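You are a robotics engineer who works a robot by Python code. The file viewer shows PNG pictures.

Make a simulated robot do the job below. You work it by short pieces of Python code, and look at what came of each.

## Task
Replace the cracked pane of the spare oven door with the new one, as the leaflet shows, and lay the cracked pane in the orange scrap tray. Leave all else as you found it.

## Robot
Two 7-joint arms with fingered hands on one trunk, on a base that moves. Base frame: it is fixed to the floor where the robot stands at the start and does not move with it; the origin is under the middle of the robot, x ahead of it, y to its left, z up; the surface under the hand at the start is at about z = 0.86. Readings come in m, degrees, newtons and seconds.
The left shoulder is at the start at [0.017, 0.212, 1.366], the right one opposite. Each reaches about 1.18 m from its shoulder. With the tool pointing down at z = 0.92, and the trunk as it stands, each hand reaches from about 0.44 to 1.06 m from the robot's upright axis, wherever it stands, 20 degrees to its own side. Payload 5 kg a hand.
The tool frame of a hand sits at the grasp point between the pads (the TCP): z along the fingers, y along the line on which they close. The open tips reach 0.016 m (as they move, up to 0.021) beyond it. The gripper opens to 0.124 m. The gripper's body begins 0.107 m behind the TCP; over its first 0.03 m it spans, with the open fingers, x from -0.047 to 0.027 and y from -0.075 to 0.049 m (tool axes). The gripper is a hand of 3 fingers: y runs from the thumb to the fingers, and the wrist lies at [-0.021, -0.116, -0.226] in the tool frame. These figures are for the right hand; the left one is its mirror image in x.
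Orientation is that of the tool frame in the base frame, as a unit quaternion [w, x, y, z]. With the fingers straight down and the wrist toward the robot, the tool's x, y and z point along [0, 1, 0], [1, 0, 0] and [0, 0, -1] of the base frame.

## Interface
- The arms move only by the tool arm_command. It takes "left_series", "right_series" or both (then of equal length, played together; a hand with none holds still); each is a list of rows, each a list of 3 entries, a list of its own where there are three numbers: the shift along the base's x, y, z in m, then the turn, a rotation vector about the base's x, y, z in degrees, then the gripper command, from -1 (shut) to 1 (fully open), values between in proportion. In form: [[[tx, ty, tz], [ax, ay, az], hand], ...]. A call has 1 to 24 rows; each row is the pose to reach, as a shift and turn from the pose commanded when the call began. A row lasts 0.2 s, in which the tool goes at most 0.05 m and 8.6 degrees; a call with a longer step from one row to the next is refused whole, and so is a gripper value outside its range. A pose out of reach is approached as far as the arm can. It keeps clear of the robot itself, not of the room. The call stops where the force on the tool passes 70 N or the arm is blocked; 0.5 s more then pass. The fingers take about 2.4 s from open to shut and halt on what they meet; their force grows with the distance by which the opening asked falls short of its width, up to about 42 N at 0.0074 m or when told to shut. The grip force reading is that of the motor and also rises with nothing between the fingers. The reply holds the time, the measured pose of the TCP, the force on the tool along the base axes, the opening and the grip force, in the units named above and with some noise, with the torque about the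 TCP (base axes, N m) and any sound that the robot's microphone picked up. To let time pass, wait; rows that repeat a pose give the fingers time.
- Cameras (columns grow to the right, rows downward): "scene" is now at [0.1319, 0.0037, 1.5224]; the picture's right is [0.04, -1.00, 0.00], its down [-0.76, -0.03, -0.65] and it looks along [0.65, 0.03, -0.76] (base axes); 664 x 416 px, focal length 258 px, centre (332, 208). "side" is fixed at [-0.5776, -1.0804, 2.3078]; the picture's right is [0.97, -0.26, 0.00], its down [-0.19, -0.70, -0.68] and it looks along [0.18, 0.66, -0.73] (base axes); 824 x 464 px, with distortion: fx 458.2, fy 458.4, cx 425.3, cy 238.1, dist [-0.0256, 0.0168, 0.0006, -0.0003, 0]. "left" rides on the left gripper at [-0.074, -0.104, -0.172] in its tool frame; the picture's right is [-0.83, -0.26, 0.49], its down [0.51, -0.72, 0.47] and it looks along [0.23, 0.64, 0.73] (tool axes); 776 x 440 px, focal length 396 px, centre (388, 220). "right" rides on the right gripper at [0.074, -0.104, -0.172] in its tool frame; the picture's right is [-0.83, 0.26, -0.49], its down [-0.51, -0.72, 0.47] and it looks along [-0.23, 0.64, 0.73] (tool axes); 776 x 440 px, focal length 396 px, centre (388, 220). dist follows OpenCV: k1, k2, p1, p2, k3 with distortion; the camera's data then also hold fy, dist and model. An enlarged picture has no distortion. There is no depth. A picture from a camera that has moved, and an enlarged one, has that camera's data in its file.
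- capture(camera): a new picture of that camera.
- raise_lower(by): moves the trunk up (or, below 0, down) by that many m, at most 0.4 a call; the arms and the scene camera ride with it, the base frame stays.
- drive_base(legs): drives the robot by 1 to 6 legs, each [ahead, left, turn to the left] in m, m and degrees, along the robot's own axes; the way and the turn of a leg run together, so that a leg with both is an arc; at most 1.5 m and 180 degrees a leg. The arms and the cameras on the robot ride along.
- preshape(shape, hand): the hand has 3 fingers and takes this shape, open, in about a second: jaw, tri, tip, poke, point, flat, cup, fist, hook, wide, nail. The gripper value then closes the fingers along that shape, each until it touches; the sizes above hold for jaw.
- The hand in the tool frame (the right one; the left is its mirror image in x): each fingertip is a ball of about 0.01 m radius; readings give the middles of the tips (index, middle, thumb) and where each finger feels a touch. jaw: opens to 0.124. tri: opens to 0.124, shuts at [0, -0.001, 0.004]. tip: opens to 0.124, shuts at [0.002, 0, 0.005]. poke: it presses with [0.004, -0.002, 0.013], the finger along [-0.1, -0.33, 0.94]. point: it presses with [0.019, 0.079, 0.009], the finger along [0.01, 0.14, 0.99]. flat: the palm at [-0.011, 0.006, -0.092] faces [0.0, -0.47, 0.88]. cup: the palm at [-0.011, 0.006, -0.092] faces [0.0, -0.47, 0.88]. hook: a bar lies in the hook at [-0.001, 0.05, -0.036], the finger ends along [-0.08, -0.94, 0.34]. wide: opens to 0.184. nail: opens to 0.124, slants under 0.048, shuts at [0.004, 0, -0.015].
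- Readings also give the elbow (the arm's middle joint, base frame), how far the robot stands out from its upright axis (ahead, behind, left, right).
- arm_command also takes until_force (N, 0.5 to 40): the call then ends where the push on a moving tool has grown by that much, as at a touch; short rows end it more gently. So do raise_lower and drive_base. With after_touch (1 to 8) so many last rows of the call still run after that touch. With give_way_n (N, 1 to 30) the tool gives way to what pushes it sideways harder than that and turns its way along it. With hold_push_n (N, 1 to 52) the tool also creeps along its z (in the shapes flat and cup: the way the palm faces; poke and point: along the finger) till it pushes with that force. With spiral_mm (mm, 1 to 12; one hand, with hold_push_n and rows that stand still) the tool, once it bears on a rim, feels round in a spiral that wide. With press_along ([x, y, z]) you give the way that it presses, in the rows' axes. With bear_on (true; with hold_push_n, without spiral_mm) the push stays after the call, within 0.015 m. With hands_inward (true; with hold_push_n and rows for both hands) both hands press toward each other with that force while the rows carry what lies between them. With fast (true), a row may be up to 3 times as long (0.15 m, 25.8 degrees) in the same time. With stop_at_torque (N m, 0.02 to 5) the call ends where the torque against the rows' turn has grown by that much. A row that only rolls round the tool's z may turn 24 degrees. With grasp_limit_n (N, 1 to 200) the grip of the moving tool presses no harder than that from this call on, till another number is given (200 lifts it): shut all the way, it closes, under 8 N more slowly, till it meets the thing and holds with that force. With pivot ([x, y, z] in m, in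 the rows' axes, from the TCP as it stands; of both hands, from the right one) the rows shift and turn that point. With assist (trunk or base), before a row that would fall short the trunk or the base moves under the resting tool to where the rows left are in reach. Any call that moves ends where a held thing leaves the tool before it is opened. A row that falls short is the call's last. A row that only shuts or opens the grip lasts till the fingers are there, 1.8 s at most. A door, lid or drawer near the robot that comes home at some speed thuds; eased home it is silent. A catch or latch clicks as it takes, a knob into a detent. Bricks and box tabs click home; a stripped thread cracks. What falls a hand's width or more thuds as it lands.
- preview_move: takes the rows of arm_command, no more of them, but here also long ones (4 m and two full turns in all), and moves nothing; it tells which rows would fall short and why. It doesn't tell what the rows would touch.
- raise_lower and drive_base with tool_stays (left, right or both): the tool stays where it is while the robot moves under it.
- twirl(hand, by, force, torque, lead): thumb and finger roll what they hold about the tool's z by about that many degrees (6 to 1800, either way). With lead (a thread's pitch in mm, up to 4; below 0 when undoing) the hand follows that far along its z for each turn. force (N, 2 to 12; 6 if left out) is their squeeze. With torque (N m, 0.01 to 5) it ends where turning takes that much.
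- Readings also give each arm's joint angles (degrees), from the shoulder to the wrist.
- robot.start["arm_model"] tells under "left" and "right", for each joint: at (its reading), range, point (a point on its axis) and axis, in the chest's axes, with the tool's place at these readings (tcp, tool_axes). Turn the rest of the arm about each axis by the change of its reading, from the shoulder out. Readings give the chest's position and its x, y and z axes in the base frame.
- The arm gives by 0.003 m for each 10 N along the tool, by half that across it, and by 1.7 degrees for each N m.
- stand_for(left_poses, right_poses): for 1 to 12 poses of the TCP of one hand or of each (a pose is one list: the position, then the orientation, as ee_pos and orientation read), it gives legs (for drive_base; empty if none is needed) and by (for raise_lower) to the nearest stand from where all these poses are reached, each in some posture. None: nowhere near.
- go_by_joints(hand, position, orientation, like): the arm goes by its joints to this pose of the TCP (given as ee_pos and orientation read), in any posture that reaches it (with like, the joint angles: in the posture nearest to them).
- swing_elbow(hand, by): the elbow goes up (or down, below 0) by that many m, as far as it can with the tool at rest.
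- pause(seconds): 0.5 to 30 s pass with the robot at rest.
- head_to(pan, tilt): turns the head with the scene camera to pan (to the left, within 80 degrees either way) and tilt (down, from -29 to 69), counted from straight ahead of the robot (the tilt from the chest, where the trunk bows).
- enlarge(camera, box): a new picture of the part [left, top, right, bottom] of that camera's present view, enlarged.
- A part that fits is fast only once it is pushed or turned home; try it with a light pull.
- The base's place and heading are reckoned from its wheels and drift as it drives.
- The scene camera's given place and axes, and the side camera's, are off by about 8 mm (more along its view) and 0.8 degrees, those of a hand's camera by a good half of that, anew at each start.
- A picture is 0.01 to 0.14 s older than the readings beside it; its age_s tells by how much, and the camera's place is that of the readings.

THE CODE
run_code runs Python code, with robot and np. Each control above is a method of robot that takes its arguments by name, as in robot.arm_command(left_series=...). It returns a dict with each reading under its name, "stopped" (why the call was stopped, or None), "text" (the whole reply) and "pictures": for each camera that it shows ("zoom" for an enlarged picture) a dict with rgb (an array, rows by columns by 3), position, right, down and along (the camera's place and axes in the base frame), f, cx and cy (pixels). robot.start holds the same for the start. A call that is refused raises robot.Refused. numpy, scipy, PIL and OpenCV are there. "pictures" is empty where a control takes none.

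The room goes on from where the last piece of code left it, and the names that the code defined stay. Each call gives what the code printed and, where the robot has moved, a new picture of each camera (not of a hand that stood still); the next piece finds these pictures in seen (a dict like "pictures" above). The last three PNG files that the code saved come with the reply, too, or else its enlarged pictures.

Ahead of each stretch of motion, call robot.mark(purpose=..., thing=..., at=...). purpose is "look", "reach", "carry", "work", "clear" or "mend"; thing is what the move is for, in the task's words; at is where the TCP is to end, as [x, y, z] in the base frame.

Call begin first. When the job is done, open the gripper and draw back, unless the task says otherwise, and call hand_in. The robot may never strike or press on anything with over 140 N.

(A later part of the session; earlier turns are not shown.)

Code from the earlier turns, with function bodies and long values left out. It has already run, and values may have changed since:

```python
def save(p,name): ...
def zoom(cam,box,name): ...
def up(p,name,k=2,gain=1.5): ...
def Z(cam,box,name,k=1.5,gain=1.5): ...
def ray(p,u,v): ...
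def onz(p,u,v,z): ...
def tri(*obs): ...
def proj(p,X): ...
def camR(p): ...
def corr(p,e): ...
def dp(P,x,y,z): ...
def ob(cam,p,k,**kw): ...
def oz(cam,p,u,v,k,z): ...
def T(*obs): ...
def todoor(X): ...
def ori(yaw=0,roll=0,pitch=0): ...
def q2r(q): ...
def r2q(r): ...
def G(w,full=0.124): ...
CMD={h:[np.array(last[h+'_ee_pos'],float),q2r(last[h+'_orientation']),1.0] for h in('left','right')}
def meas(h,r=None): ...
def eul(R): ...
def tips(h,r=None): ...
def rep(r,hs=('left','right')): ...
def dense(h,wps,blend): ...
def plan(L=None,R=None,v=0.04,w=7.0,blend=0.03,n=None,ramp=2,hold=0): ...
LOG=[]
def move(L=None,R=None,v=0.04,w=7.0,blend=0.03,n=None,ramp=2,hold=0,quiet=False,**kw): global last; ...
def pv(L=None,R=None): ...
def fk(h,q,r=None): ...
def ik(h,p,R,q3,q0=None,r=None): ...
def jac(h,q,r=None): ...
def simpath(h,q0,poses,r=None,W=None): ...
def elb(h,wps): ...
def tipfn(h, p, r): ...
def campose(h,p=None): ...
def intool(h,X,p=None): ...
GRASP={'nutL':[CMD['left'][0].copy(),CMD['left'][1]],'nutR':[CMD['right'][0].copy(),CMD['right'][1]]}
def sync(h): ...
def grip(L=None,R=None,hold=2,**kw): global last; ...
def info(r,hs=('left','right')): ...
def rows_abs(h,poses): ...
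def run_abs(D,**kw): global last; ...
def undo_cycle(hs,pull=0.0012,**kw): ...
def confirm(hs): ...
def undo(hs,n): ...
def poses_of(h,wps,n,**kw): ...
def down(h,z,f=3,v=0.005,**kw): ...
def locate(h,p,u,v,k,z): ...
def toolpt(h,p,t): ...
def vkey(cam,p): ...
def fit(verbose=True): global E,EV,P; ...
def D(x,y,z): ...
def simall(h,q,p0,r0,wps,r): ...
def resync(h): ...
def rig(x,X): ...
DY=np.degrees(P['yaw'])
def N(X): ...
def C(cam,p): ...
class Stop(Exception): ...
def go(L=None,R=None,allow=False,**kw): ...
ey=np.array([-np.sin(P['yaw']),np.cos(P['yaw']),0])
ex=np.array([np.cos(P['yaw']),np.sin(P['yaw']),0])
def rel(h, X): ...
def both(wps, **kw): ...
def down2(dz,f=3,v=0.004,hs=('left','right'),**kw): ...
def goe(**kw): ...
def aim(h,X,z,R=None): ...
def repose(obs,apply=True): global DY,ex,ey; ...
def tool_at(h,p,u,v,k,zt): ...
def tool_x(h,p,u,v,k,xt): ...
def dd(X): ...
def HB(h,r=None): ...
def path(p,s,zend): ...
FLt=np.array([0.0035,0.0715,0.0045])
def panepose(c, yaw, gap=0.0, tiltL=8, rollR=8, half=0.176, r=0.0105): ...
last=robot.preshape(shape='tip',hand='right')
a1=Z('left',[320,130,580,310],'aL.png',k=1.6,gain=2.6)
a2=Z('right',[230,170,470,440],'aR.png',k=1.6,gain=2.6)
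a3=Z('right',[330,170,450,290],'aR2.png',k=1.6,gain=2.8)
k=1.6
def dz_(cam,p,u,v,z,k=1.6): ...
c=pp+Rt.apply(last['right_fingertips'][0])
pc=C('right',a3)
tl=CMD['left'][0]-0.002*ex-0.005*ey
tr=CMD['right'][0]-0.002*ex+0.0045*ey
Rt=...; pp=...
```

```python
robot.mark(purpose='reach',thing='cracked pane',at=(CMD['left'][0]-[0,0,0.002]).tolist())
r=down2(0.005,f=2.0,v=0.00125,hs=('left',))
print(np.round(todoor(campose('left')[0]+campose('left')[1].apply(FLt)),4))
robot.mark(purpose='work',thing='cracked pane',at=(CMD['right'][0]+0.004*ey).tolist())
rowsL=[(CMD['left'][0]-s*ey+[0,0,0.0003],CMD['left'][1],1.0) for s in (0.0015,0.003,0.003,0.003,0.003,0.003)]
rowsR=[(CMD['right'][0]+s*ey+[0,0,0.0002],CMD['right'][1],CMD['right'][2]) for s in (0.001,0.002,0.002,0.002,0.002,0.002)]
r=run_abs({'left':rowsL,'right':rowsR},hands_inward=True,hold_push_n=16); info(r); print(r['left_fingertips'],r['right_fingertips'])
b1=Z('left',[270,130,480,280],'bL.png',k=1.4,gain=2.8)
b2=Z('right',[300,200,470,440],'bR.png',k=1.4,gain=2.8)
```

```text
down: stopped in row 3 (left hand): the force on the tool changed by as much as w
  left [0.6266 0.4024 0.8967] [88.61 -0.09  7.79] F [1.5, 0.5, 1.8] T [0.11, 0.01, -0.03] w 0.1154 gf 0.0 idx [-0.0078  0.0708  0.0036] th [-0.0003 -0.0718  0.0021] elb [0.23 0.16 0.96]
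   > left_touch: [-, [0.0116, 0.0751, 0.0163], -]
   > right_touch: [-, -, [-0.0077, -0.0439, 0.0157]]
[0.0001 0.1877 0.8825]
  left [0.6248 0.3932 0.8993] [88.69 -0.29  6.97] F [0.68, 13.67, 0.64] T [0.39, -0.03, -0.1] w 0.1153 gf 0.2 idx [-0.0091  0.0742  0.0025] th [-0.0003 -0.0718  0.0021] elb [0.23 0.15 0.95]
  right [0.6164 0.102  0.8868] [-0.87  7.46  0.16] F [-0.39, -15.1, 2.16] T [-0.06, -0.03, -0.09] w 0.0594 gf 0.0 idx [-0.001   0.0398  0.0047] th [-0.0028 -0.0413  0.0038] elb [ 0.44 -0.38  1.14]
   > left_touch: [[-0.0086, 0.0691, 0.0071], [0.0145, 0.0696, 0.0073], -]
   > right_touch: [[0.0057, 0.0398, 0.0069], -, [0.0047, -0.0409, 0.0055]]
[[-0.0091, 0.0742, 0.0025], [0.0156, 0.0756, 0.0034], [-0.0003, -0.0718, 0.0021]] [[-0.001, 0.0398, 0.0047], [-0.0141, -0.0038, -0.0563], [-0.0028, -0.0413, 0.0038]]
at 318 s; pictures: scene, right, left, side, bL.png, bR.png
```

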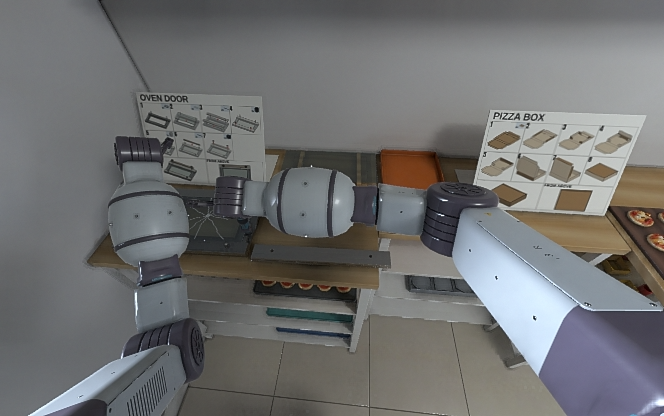

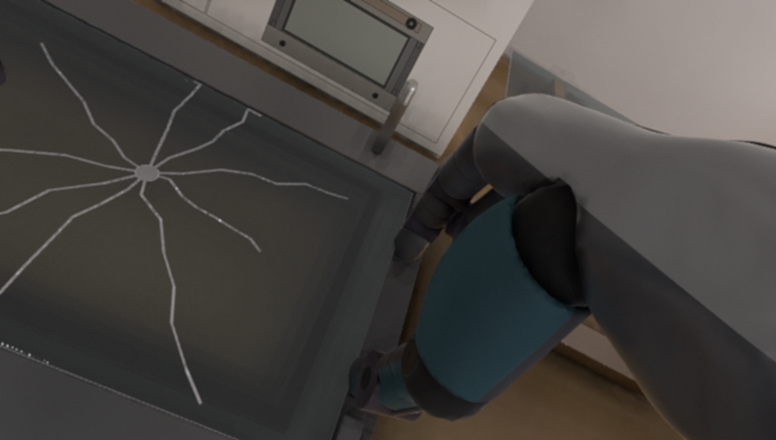

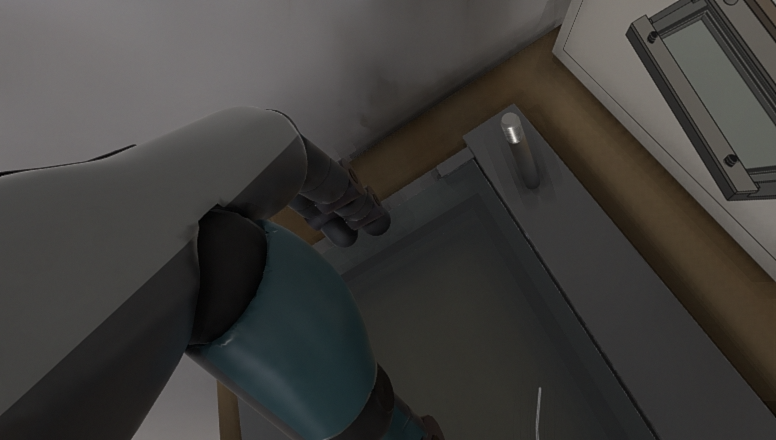

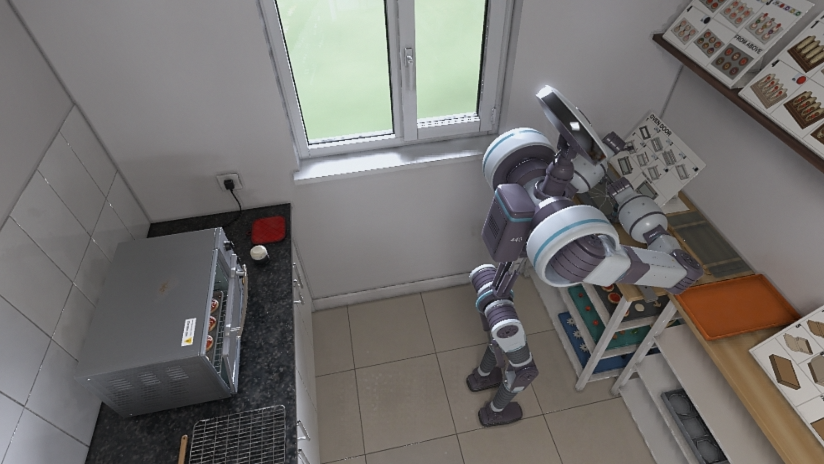

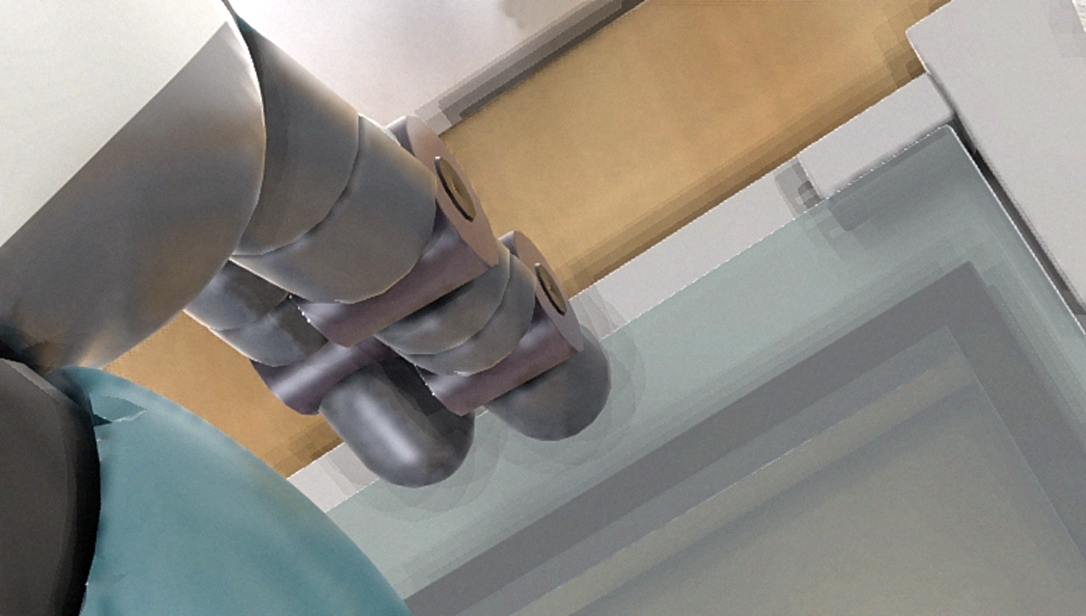

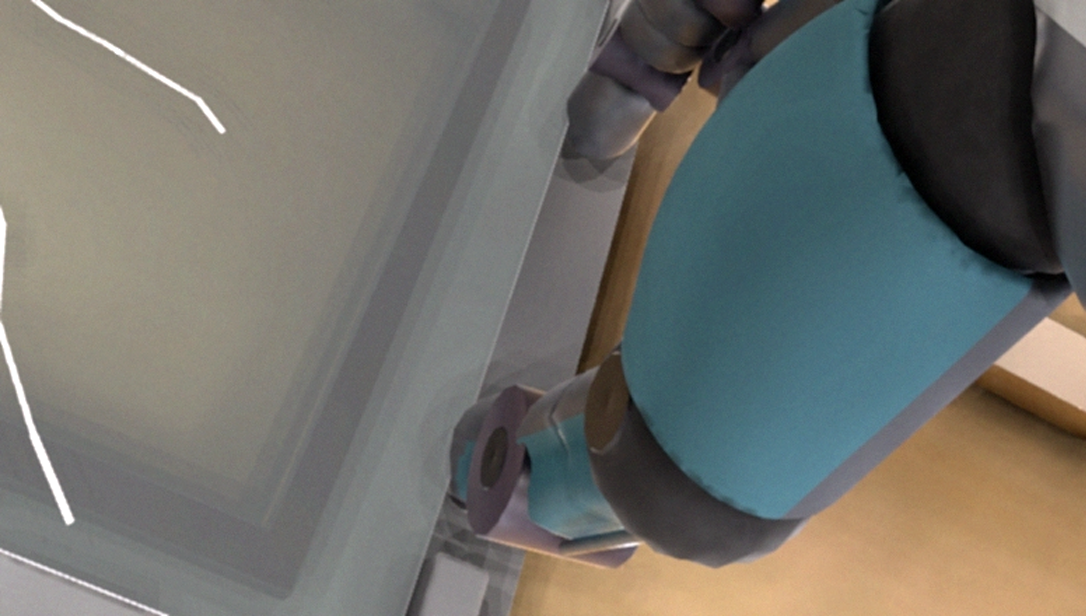

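```python
def touches(r=None):
    r=r or last
    for h in ('left','right'):
        pp,Rt=campose(h)
        for t,c in zip(r[h+'_touch'],r[h+'_fingertips']):
            if t is not None and not isinstance(t,str) and len(t)==3:
                o=Rt.apply(np.array(t)-np.array(c)); print('  ',h,'touch',np.round(pp+Rt.apply(t),4),'offset',np.round(o*1000,1),'elev',round(float(np.degrees(np.arctan2(o[2],np.hypot(o[0],o[1])))),1))
def relrows(L,R,**kw):
    # rows as plain shifts from the robot's own commanded poses
    global last
    out={}
    for h,x in (('left',L),('right',R)):
        if x: out[h+'_series']=[[list(map(float,s)),[0,0,0],CMD[h][2]] for s in x]
    r=robot.arm_command(**out,**kw); last=r; LOG.append(r); return r
print(last['left_touch']); touches()
robot.mark(purpose='mend',thing='cracked pane',at=(meas('left')[0]-[0,0,0.004]).tolist())
zz=np.array([0,0,1.0])
r=relrows([0.004*ey,0.0075*ey-0.001*zz,0.0075*ey-0.0035*zz],[-0.003*ey,-0.0055*ey,-0.0055*ey]); info(r); touches()
robot.mark(purpose='work',thing='cracked pane',at=(meas('right')[0]+0.004*ey).tolist())
r=relrows([-0.002*ey-0.0005*zz,-0.004*ey-0.001*zz]+[-0.004*ey-0.001*zz]*4,[0.001*ey,0.002*ey]+[0.002*ey]*4,hands_inward=True,hold_push_n=16); info(r); touches()
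b1=Z('left',[270,130,480,280],'bL.png',k=1.4,gain=2.8)
```

```text
[[-0.0086, 0.0691, 0.0071], [0.0145, 0.0696, 0.0073], None]
   left touch [0.6354 0.4573 0.8886] offset [-0.6 -5.5 -4. ] elev -35.9
   left touch [0.6123 0.4583 0.8883] offset [ 1.  -6.4 -3.2] elev -26.6
   right touch [0.6561 0.1072 0.8817] offset [ 0.1  6.9 -1.3] elev -10.7
   right touch [0.5754 0.1067 0.8833] offset [ 0.5  7.7 -0.7] elev -5.3
  left [0.6262 0.3958 0.9025] [88.88 -0.61  5.87] F [-2.0, 1.7, 15.2] T [0.93, -0.16, 0.11] w 0.1149 gf 0.0 idx [-0.009   0.0598  0.0073] th [-0.0003 -0.0718  0.0021] elb [0.23 0.15 0.95]
  right [0.6158 0.0996 0.887 ] [-0.33  7.7   0.08] F [-0.7, -8.6, -0.9] T [-0.08, -0.03, 0.26] w 0.0604 gf 0.0 idx [0.001  0.0394 0.0058] th [ 0.0019 -0.0415  0.0035] elb [ 0.44 -0.38  1.14]
   > left_touch: [[-0.0094, 0.0616, 0.013], -, -]
   > right_touch: [[0.0096, 0.0392, 0.0064], -, [0.0103, -0.0404, 0.0052]]
   left touch [0.6371 0.4559 0.8837] offset [ 0.5  1.2 -5.8] elev -77.5
   right touch [0.655  0.1102 0.8822] offset [-0.1  8.6  0.6] elev 3.8
   right touch [0.5754 0.1112 0.8837] offset [ 1.2  8.5 -0.6] elev -3.7
  left [0.6257 0.3892 0.9001] [88.66 -0.37  5.33] F [0.81, 10.09, 13.74] T [1.2, -0.02, -0.07] w 0.1149 gf 0.1 idx [-0.009   0.0651  0.0052] th [-0.0003 -0.0718  0.0021] elb [0.22 0.15 0.95]
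  right [0.6158 0.1038 0.8883] [-1.32  7.44  0.17] F [-1.7, -17.16, 0.49] T [-0.07, 0.01, -0.19] w 0.0601 gf 0.1 idx [0.0005 0.0397 0.0053] th [-0.0019 -0.0404  0.0027] elb [ 0.44 -0.38  1.14]
   > left_touch: [[-0.0108, 0.069, 0.013], [0.0165, 0.0735, 0.011], -]
   > right_touch: [[0.0057, 0.0394, 0.005], -, [0.0062, -0.0417, 0.0041]]
   left touch [0.6381 0.4567 0.8812] offset [ 1.9  3.1 -8.1] elev -65.7
   left touch [0.6109 0.462  0.8827] offset [-0.6 -1.1 -6.9] elev -79.6
   right touch [0.6552 0.1091 0.8838] offset [-0.2  5.1  1. ] elev 10.7
   right touch [0.5741 0.1114 0.8851] offset [-1.1  8.2 -0.3] elev -2.3
at 328 s; pictures: scene, side, bL.png
```

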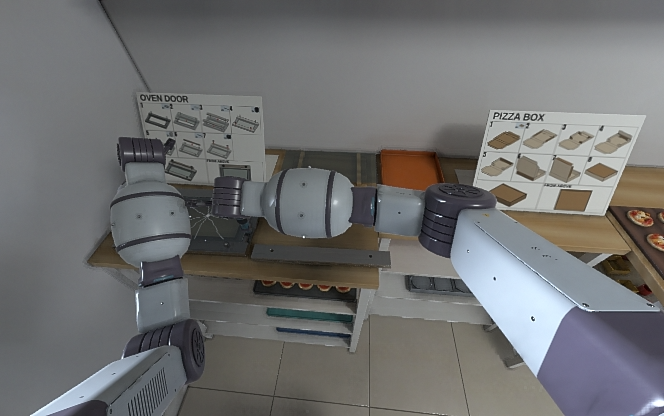

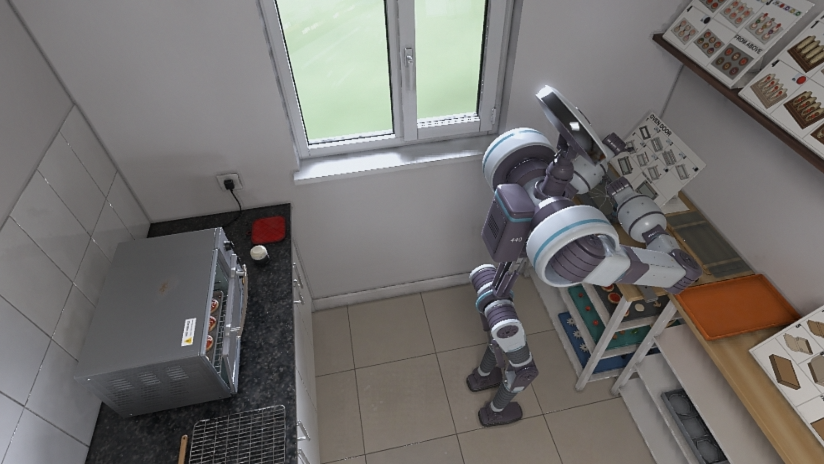

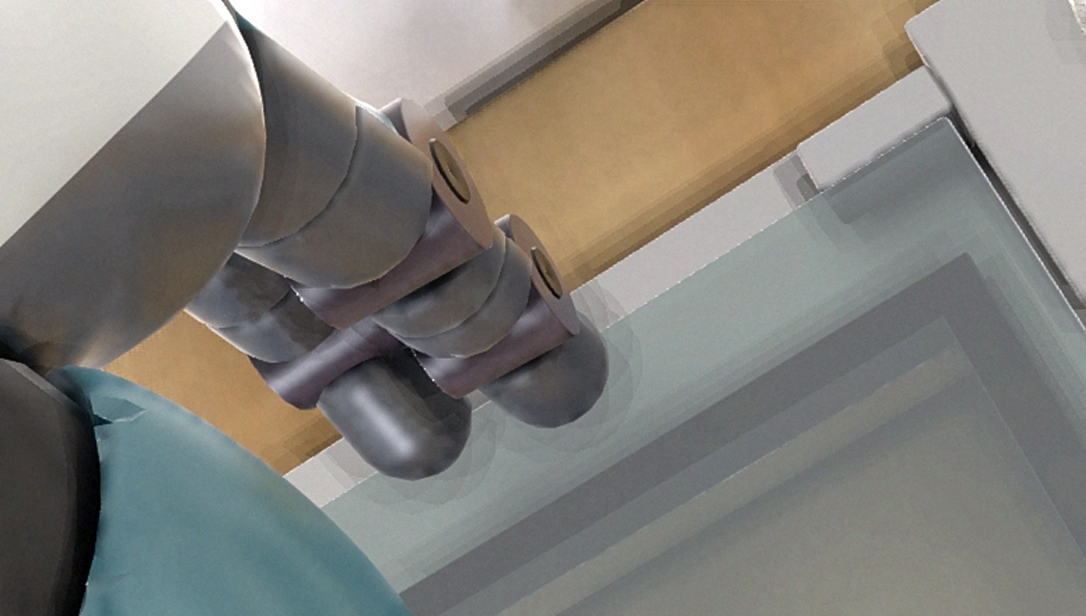

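```python
robot.mark(purpose='mend',thing='cracked pane',at=(meas('left')[0]+0.02*ey+0.008*zz).tolist())
r=relrows([0.003*ey+0.004*zz,0.007*ey+0.009*zz,0.012*ey+0.014*zz,0.018*ey+0.017*zz],[-0.004*ey,-0.008*ey,-0.011*ey,-0.012*ey]); info(r); touches()
for h in ('left','right'): resync(h); print(h,CMD[h][0],[np.round(todoor(CMD[h][0]+CMD[h][1].apply(t)),4) for t in r[h+'_fingertips']])
def tool_x(h,p,u,v,k,xt):
    pp,Rt=campose(h,p); o,d=ray(C(h,p),u/k,v/k); o=Rt.inv().apply(o-pp); d=Rt.inv().apply(d); return (o+d*(xt-o[0])/d[0]).round(4)
for xt in (-0.018,-0.0205): print('left idx joints',tool_x('left',a1,318,245,1.6,xt),tool_x('left',a1,233,160,1.6,xt))
print('left idx tip dome',tool_x('left',a1,318,322,1.6,-0.0078),'mid',tool_x('left',a1,200,395,1.6,0.0149))
for xt in (0.010,0.0125): print('right idx joints',tool_x('right',a3,738,250,1.6,xt),tool_x('right',a3,884,32,1.6,xt))
print('right tip dome',tool_x('right',a3,722,452,1.6,0.0))
```

```text
left [0.6264 0.4025 0.9083] [88.6  -0.05  7.8 ] F [0.8, -0.7, 0.0] T [-0.03, 0.01, -0.06] w 0.1173 gf 0.0 idx [-0.0082  0.0707  0.0039] th [-0.0003 -0.0718  0.0021] elb [0.24 0.16 0.96]
  right [0.6158 0.0974 0.8876] [-0.72  7.84  0.22] F [0.5, -0.6, 0.6] T [-0.01, 0.02, 0.04] w 0.0596 gf 0.0 idx [-0.0001  0.0397  0.0057] th [ 0.0024 -0.0408  0.0037] elb [ 0.44 -0.39  1.14]
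   > right_touch: [-, -, [0.0106, -0.0415, 0.0071]]
Traceback (most recent call last):
  File "code104", line 2, in <module>
    r=relrows([0.003*ey+0.004*zz,0.007*ey+0.009*zz,0.012*ey+0.014*zz,0.018*ey+0.017*zz],[-0.004*ey,-0.008*ey,-0.011*ey,-0.012*ey]); info(r); touches()
                                                                                                                                             ~~~~~~~^^
  File "code103", line 5, in touches
    for t,c in zip(r[h+'_touch'],r[h+'_fingertips']):
                   ~^^^^^^^^^^^^
KeyError: 'left_touch'
at 332 s; pictures: scene, right, left, side
```

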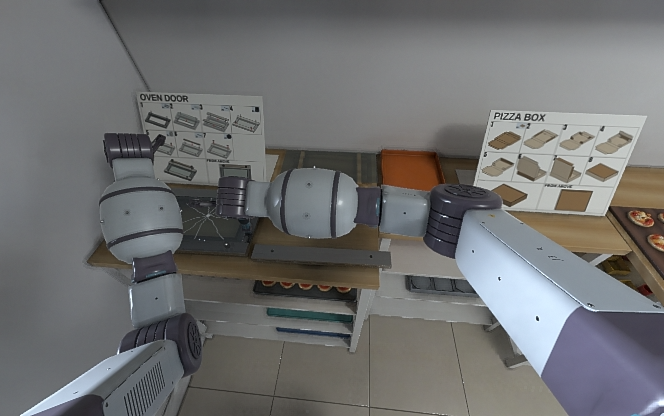

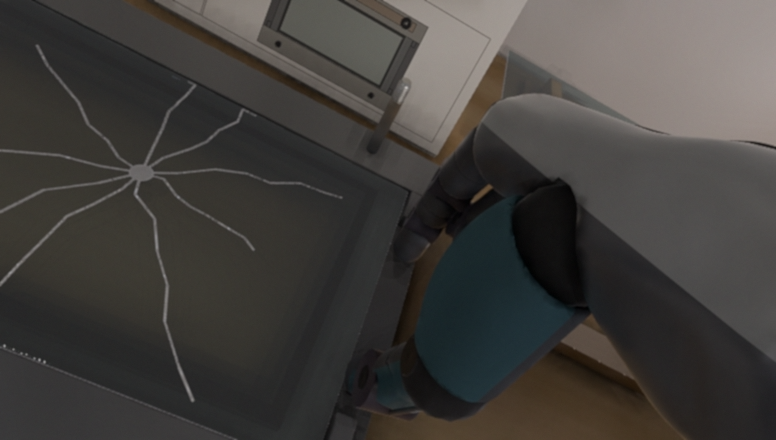

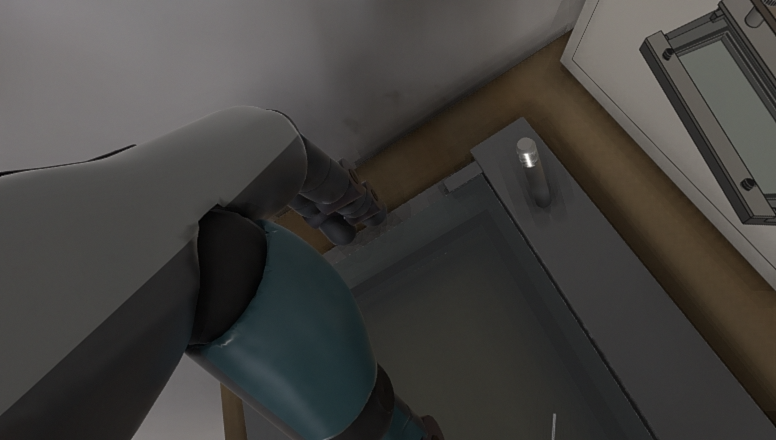

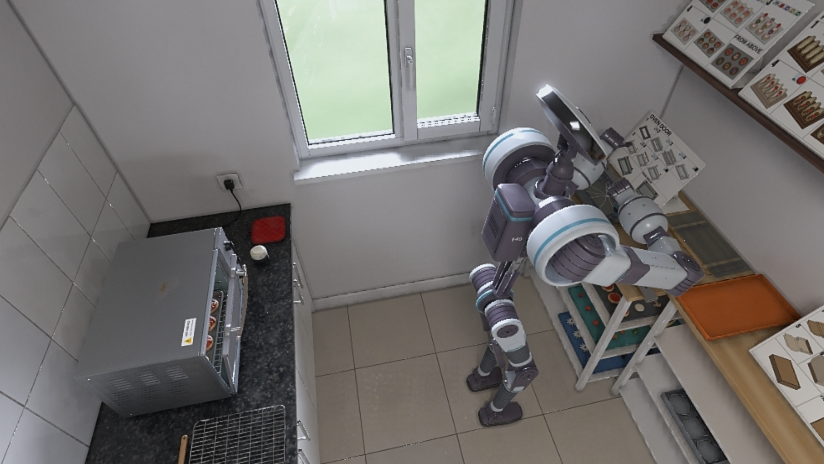

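```python
def touches(r=None,hs=('left','right')):
    r=r or last
    for h in hs:
        pp,Rt=meas(h,r)
        for t,c in zip(r.get(h+'_touch',[]),r[h+'_fingertips']):
            if t is not None:
                o=Rt.apply(np.array(t)-np.array(c)); print('  ',h,'touch',np.round(pp+Rt.apply(t),4),'offset',np.round(o*1000,1),'elev',round(float(np.degrees(np.arctan2(o[2],np.hypot(o[0],o[1])))),1))
r=last
for h in ('left','right'): resync(h); print(h,CMD[h][0],[np.round(todoor(CMD[h][0]+CMD[h][1].apply(t)),4) for t in r[h+'_fingertips']])
def tool_x(h,p,u,v,k,xt):
    pp,Rt=campose(h,p); o,d=ray(C(h,p),u/k,v/k); o=Rt.inv().apply(o-pp); d=Rt.inv().apply(d); return (o+d*(xt-o[0])/d[0]).round(4)
for xt in (-0.018,-0.0205): print('left idx joints',tool_x('left',a1,318,245,1.6,xt),tool_x('left',a1,233,160,1.6,xt))
print('left idx tip dome',tool_x('left',a1,318,322,1.6,-0.0078),'mid',tool_x('left',a1,200,395,1.6,0.0149))
for xt in (0.010,0.0125): print('right idx joints',tool_x('right',a3,738,250,1.6,xt),tool_x('right',a3,884,32,1.6,xt))
print('right tip dome',tool_x('right',a3,722,452,1.6,0.0))
pp,Rt=campose('left',a1); pc=C('left',a1)
for t in ([-0.0078,0.0708,0.0036],[0.0149,0.0714,0.0051]): print(proj(pc,pp+Rt.apply(t))*1.6, 'px per mm',pc['f']*1.6*0.001/((pp+Rt.apply(t)-pc['position'])@pc['along']))
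c1=Z('left',[420,100,580,230],'cL.png',k=1.3,gain=2.6)
c2=Z('right',[330,60,460,280],'cR.png',k=1.5,gain=2.6)
```

```text
left [0.6256 0.4017 0.908 ] [array([0.0107, 0.1864, 0.8944]), array([-0.0141,  0.1864,  0.8933]), array([0.0022, 0.0455, 0.9157])]
right [0.6161 0.0979 0.8882] [array([ 0.0385, -0.186 ,  0.8824]), array([-0.0046, -0.2087,  0.9421]), array([-0.042 , -0.1845,  0.8851])]
left idx joints [-0.018   0.0714 -0.0101] [-0.018   0.0717 -0.033 ]
left idx joints [-0.0205  0.0639 -0.0175] [-0.0205  0.0641 -0.0394]
left idx tip dome [-0.0078  0.0738  0.007 ] mid [0.0149 0.0716 0.0045]
right idx joints [ 0.01    0.0512 -0.0085] [ 0.01    0.0678 -0.0285]
right idx joints [ 0.0125  0.045  -0.0149] [ 0.0125  0.0609 -0.0341]
right tip dome [0.     0.0382 0.0045]
[311.4341 325.2239] px per mm 6.240897801333462
[202.4995 397.6767] px per mm 6.074566465045064
at 336 s; pictures: cL.png, cR.png
```

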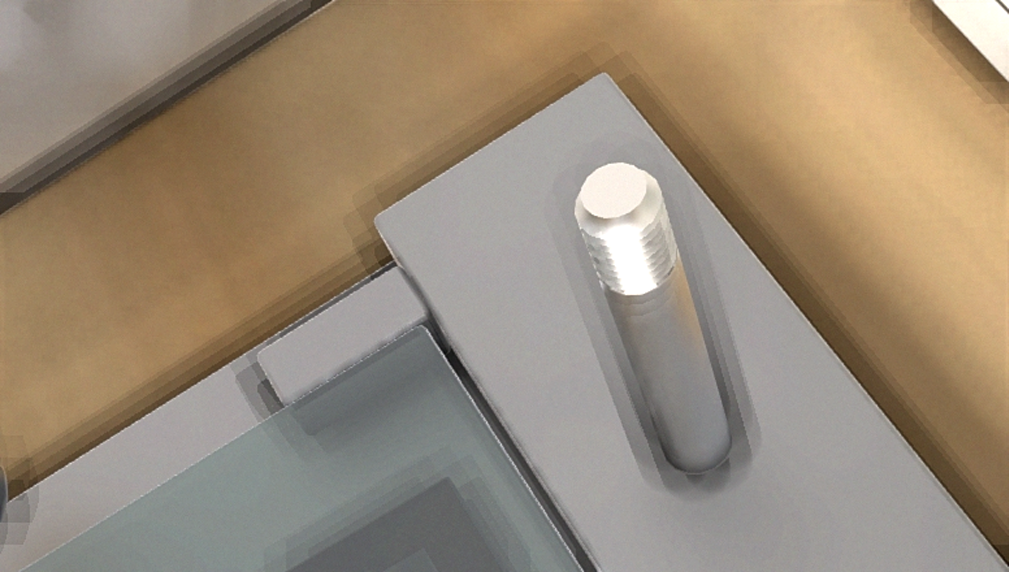

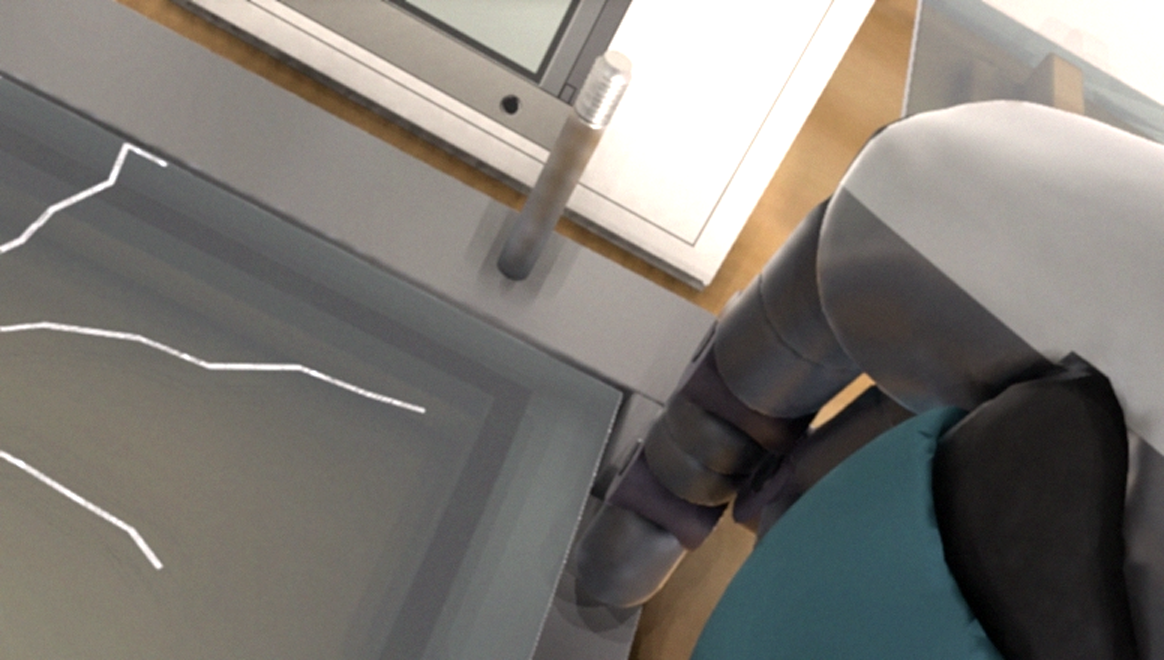

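```python
FL2=np.array([0.0035,0.0497,0.0045]); RL2=ori(DY+90,0,12)
tgt=D(0.0,0.1875,0.8865)-RL2.apply(FL2); tgt=rel('left',tgt)
robot.mark(purpose='mend',thing='cracked pane',at=tgt.tolist())
r=goe(L=[(tgt+[0,0,0.008],RL2,G(0.08)),(tgt,RL2,G(0.08))],v=0.008,w=2,ramp=1,blend=0.004)
pp,Rt=campose('left'); print([np.round(todoor(pp+Rt.apply(t)),4) for t in r['left_fingertips']],r['left_fingertips'],r['stands out'])
r=down2(0.009,f=3.0,v=0.0015,hs=('left',)); touches()
pp,Rt=campose('left'); print([np.round(todoor(pp+Rt.apply(t)),4) for t in r['left_fingertips']],r['left_fingertips'],r['stands out'])
b1=Z('left',[270,130,480,280],'bL.png',k=1.4,gain=2.8)
```

```text
left [0.6275 0.4246 0.9011] [89.   -0.16 12.09] F [-0.7, 0.3, 0.6] T [0.01, 0.0, 0.04] w 0.0798 gf 0.0 idx [-0.008   0.0492  0.0047] th [ 0.     -0.0507  0.0039] elb [0.24 0.17 0.97]
   > right_touch: [-, -, [0.0111, -0.0412, 0.0057]]
[array([0.0116, 0.187 , 0.8863]), array([-0.0126,  0.187 ,  0.8866]), array([0.0038, 0.0895, 0.9079])] [[-0.008, 0.0492, 0.0047], [0.0162, 0.0492, 0.0043], [0.0, -0.0507, 0.0039]] [0.713, 0.26, 0.703, 0.29]
down: stopped in row 5 (left hand): the force on the tool changed by as much as w
  left [0.628  0.426  0.8982] [89.01 -0.2  11.9 ] F [0.7, 0.0, 0.8] T [0.01, -0.01, 0.0] w 0.0798 gf 0.0 idx [-0.008   0.0492  0.0047] th [ 0.     -0.0507  0.0039] elb [0.24 0.17 0.97]
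   > left_touch: [[-0.013, 0.0535, 0.0151], -, -]
   > right_touch: [-, -, [0.0107, -0.0408, 0.0065]]
   left touch [0.6416 0.4749 0.8721] offset [  5.1   1.9 -11. ] elev -63.8
   right touch [0.5749 0.1111 0.8833] offset [ 0.1  8.6 -1.6] elev -10.8
[array([0.0121, 0.1884, 0.8835]), array([-0.0121,  0.1884,  0.8838]), array([0.0043, 0.0908, 0.9048])] [[-0.008, 0.0492, 0.0047], [0.0162, 0.0492, 0.0043], [0.0, -0.0507, 0.0039]] [0.713, 0.26, 0.704, 0.29]
at 342 s; pictures: scene, left, side, bL.png
```

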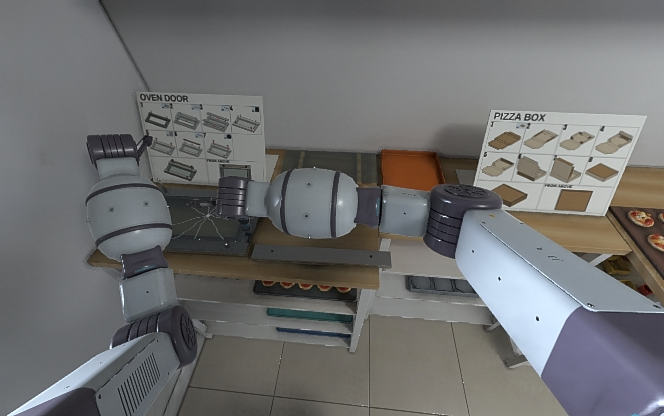

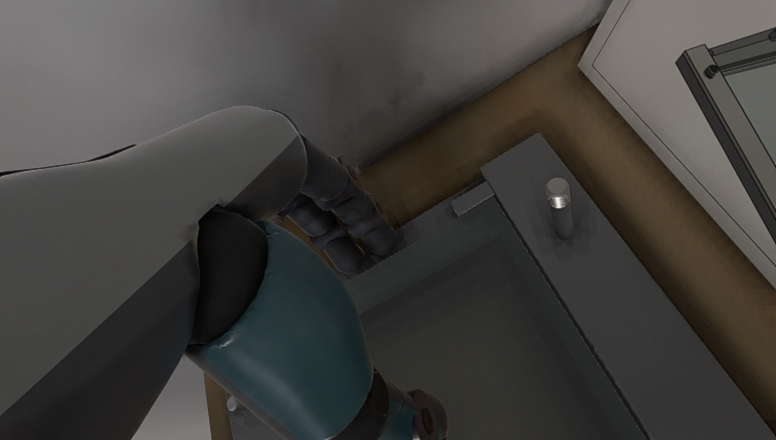

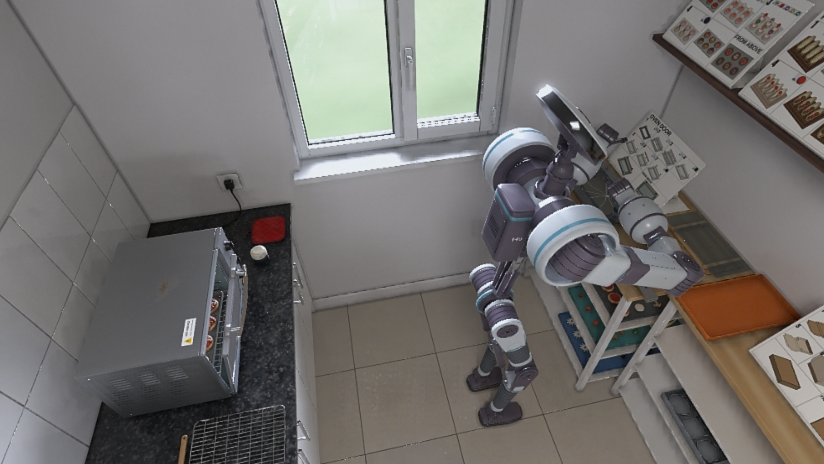

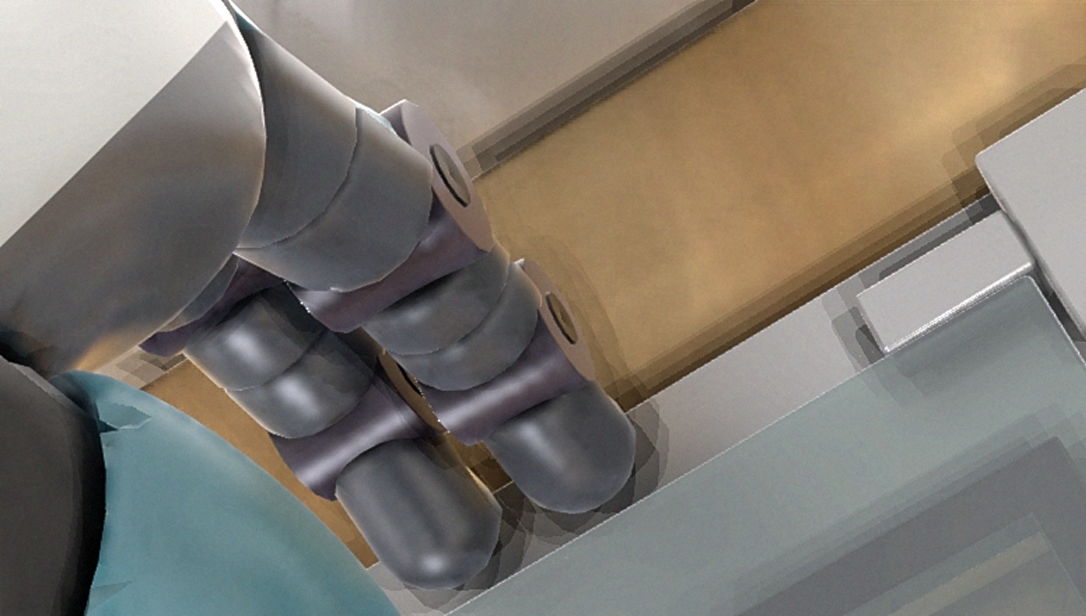

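```python
robot.mark(purpose='work',thing='cracked pane',at=(meas('right')[0]+0.003*ey).tolist())
r=relrows([-0.002*ey-0.001*zz,-0.0035*ey-0.0025*zz,-0.004*ey-0.0035*zz]+[-0.004*ey-0.0035*zz]*4,[-0.0003*zz]+[-0.0006*zz]*6,hands_inward=True,hold_push_n=13); info(r); touches()
b1=Z('left',[270,150,480,300],'bL.png',k=1.4,gain=2.8)
print(campose('left')[0],campose('right')[0])
```

```text
left [0.6277 0.4185 0.8982] [89.   -0.33 11.11] F [1.04, 10.25, 3.39] T [0.35, 0.01, -0.11] w 0.0821 gf 0.1 idx [-0.0087  0.0513  0.0044] th [ 0.     -0.0507  0.0039] elb [0.24 0.16 0.96]
  right [0.6164 0.1037 0.8875] [-0.97  7.58  0.16] F [-1.35, -12.86, 3.24] T [-0.05, 0.02, -0.01] w 0.0593 gf 0.0 idx [-0.0001  0.0397  0.0057] th [-0.002  -0.0412  0.0027] elb [ 0.44 -0.38  1.14]
   > left_touch: [[-0.0089, 0.0448, 0.0071], [0.0148, 0.0461, 0.0081], -]
   > right_touch: [[0.0059, 0.0398, 0.0064], -, [0.0054, -0.0403, 0.0059]]
   left touch [0.6368 0.4599 0.8823] offset [ 0.1 -6.9 -1.4] elev -11.3
   left touch [0.6131 0.4614 0.8809] offset [ 0.3 -5.5 -1.5] elev -14.8
   right touch [0.6562 0.1097 0.8823] offset [0.2 6.  0.1] elev 0.8
   right touch [0.5761 0.1106 0.883 ] offset [ 1.   7.7 -2.2] elev -15.9
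[0.6277 0.4185 0.8982] [0.6164 0.1037 0.8875]
at 344 s; pictures: scene, right, left, side, bL.png
```

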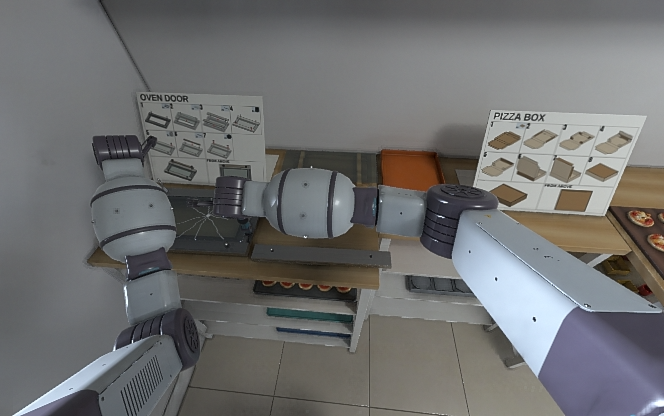

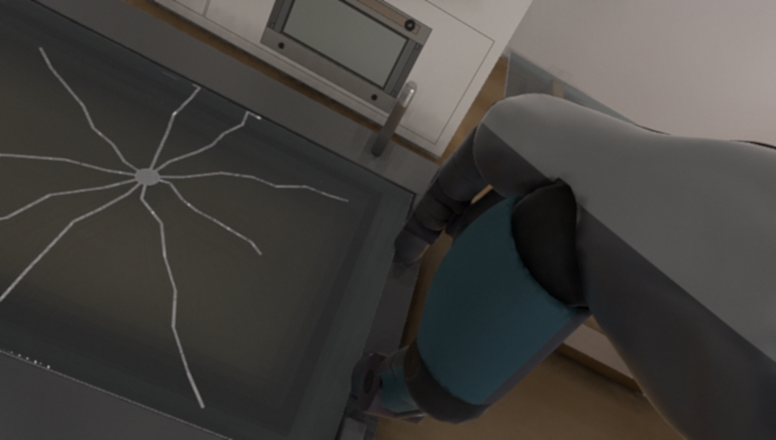

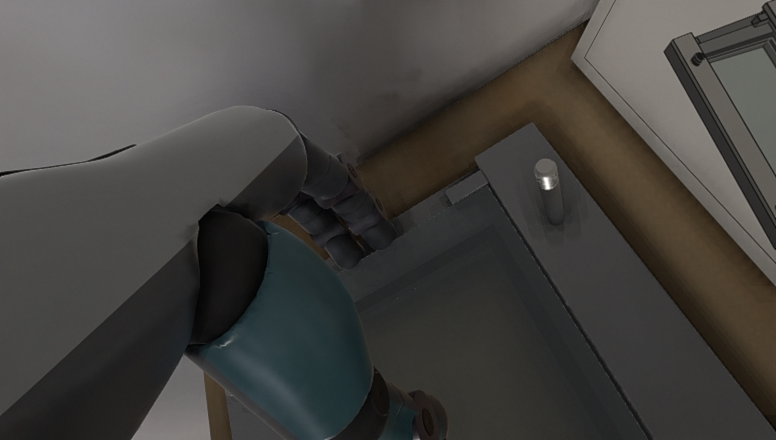

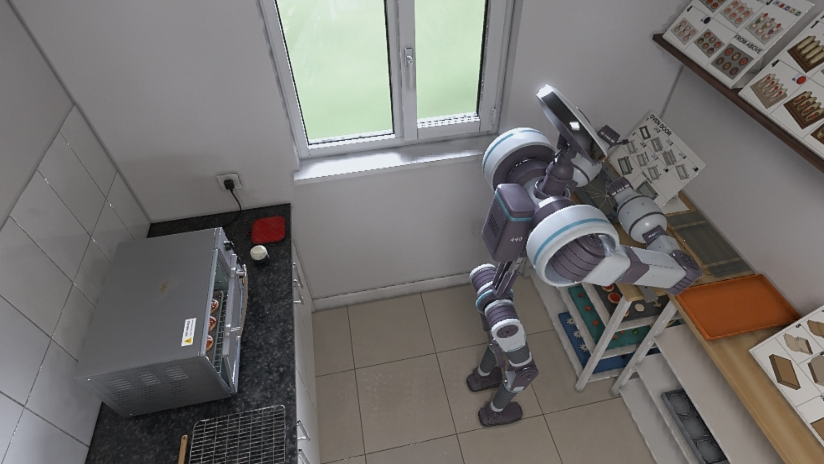

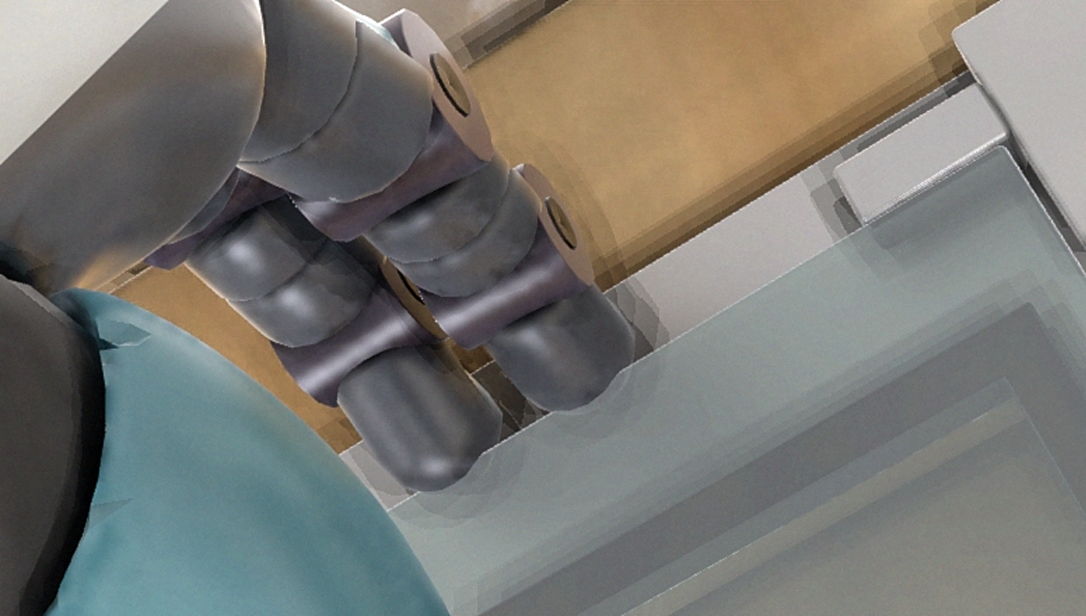

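```python
GRASP['pane']={h:[meas(h)[0],meas(h)[1]] for h in ('left','right')}
robot.mark(purpose='carry',thing='cracked pane',at=(meas('right')[0]+0.012*zz).tolist())
hs_=[0.001,0.003,0.006,0.009,0.012,0.014,0.014,0.014]
r=relrows([h*1.1*zz for h in hs_],[h*zz for h in hs_],hands_inward=True,hold_push_n=17); info(r); touches()
b1=Z('left',[270,120,560,300],'bL.png',k=1.4,gain=2.8)
b2=Z('right',[300,170,470,440],'bR.png',k=1.4,gain=2.8)
print(campose('left')[0],campose('right')[0])
```

```text
left [0.6275 0.4174 0.9098] [89.16 -0.22 11.47] F [0.14, 17.37, -2.28] T [0.18, -0.02, -0.05] w 0.0805 gf 0.1 idx [-0.0088  0.0499  0.0055] th [ 0.     -0.0507  0.0039] elb [0.25 0.16 0.97]
  right [0.6187 0.1042 0.8989] [-1.27  7.15  0.07] F [-0.3, -16.08, -2.71] T [-0.26, -0.02, -0.2] w 0.0599 gf 0.1 idx [0.     0.0398 0.0053] th [-0.0029 -0.0409  0.0028] elb [ 0.44 -0.38  1.14]
   > left_touch: [[-0.0087, 0.0428, 0.0058], [0.0161, 0.043, 0.006], -]
   > right_touch: [[0.0024, 0.0436, 0.0153], -, [0.0025, -0.0443, 0.0144]]
   left touch [0.6355 0.4583 0.8953] offset [-0.2 -7.   1.1] elev 9.2
   left touch [0.6107 0.4589 0.8949] offset [-0.4 -7.   0.7] elev 5.9
   right touch [0.6616 0.107  0.8843] offset [ 3.9  3.5 -9.6] elev -61.4
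   right touch [0.5737 0.109  0.8853] offset [ -3.3   6.9 -10.8] elev -54.9
[0.6275 0.4174 0.9098] [0.6187 0.1042 0.8989]
at 347 s; pictures: scene, right, left, side, bL.png, bR.png
```

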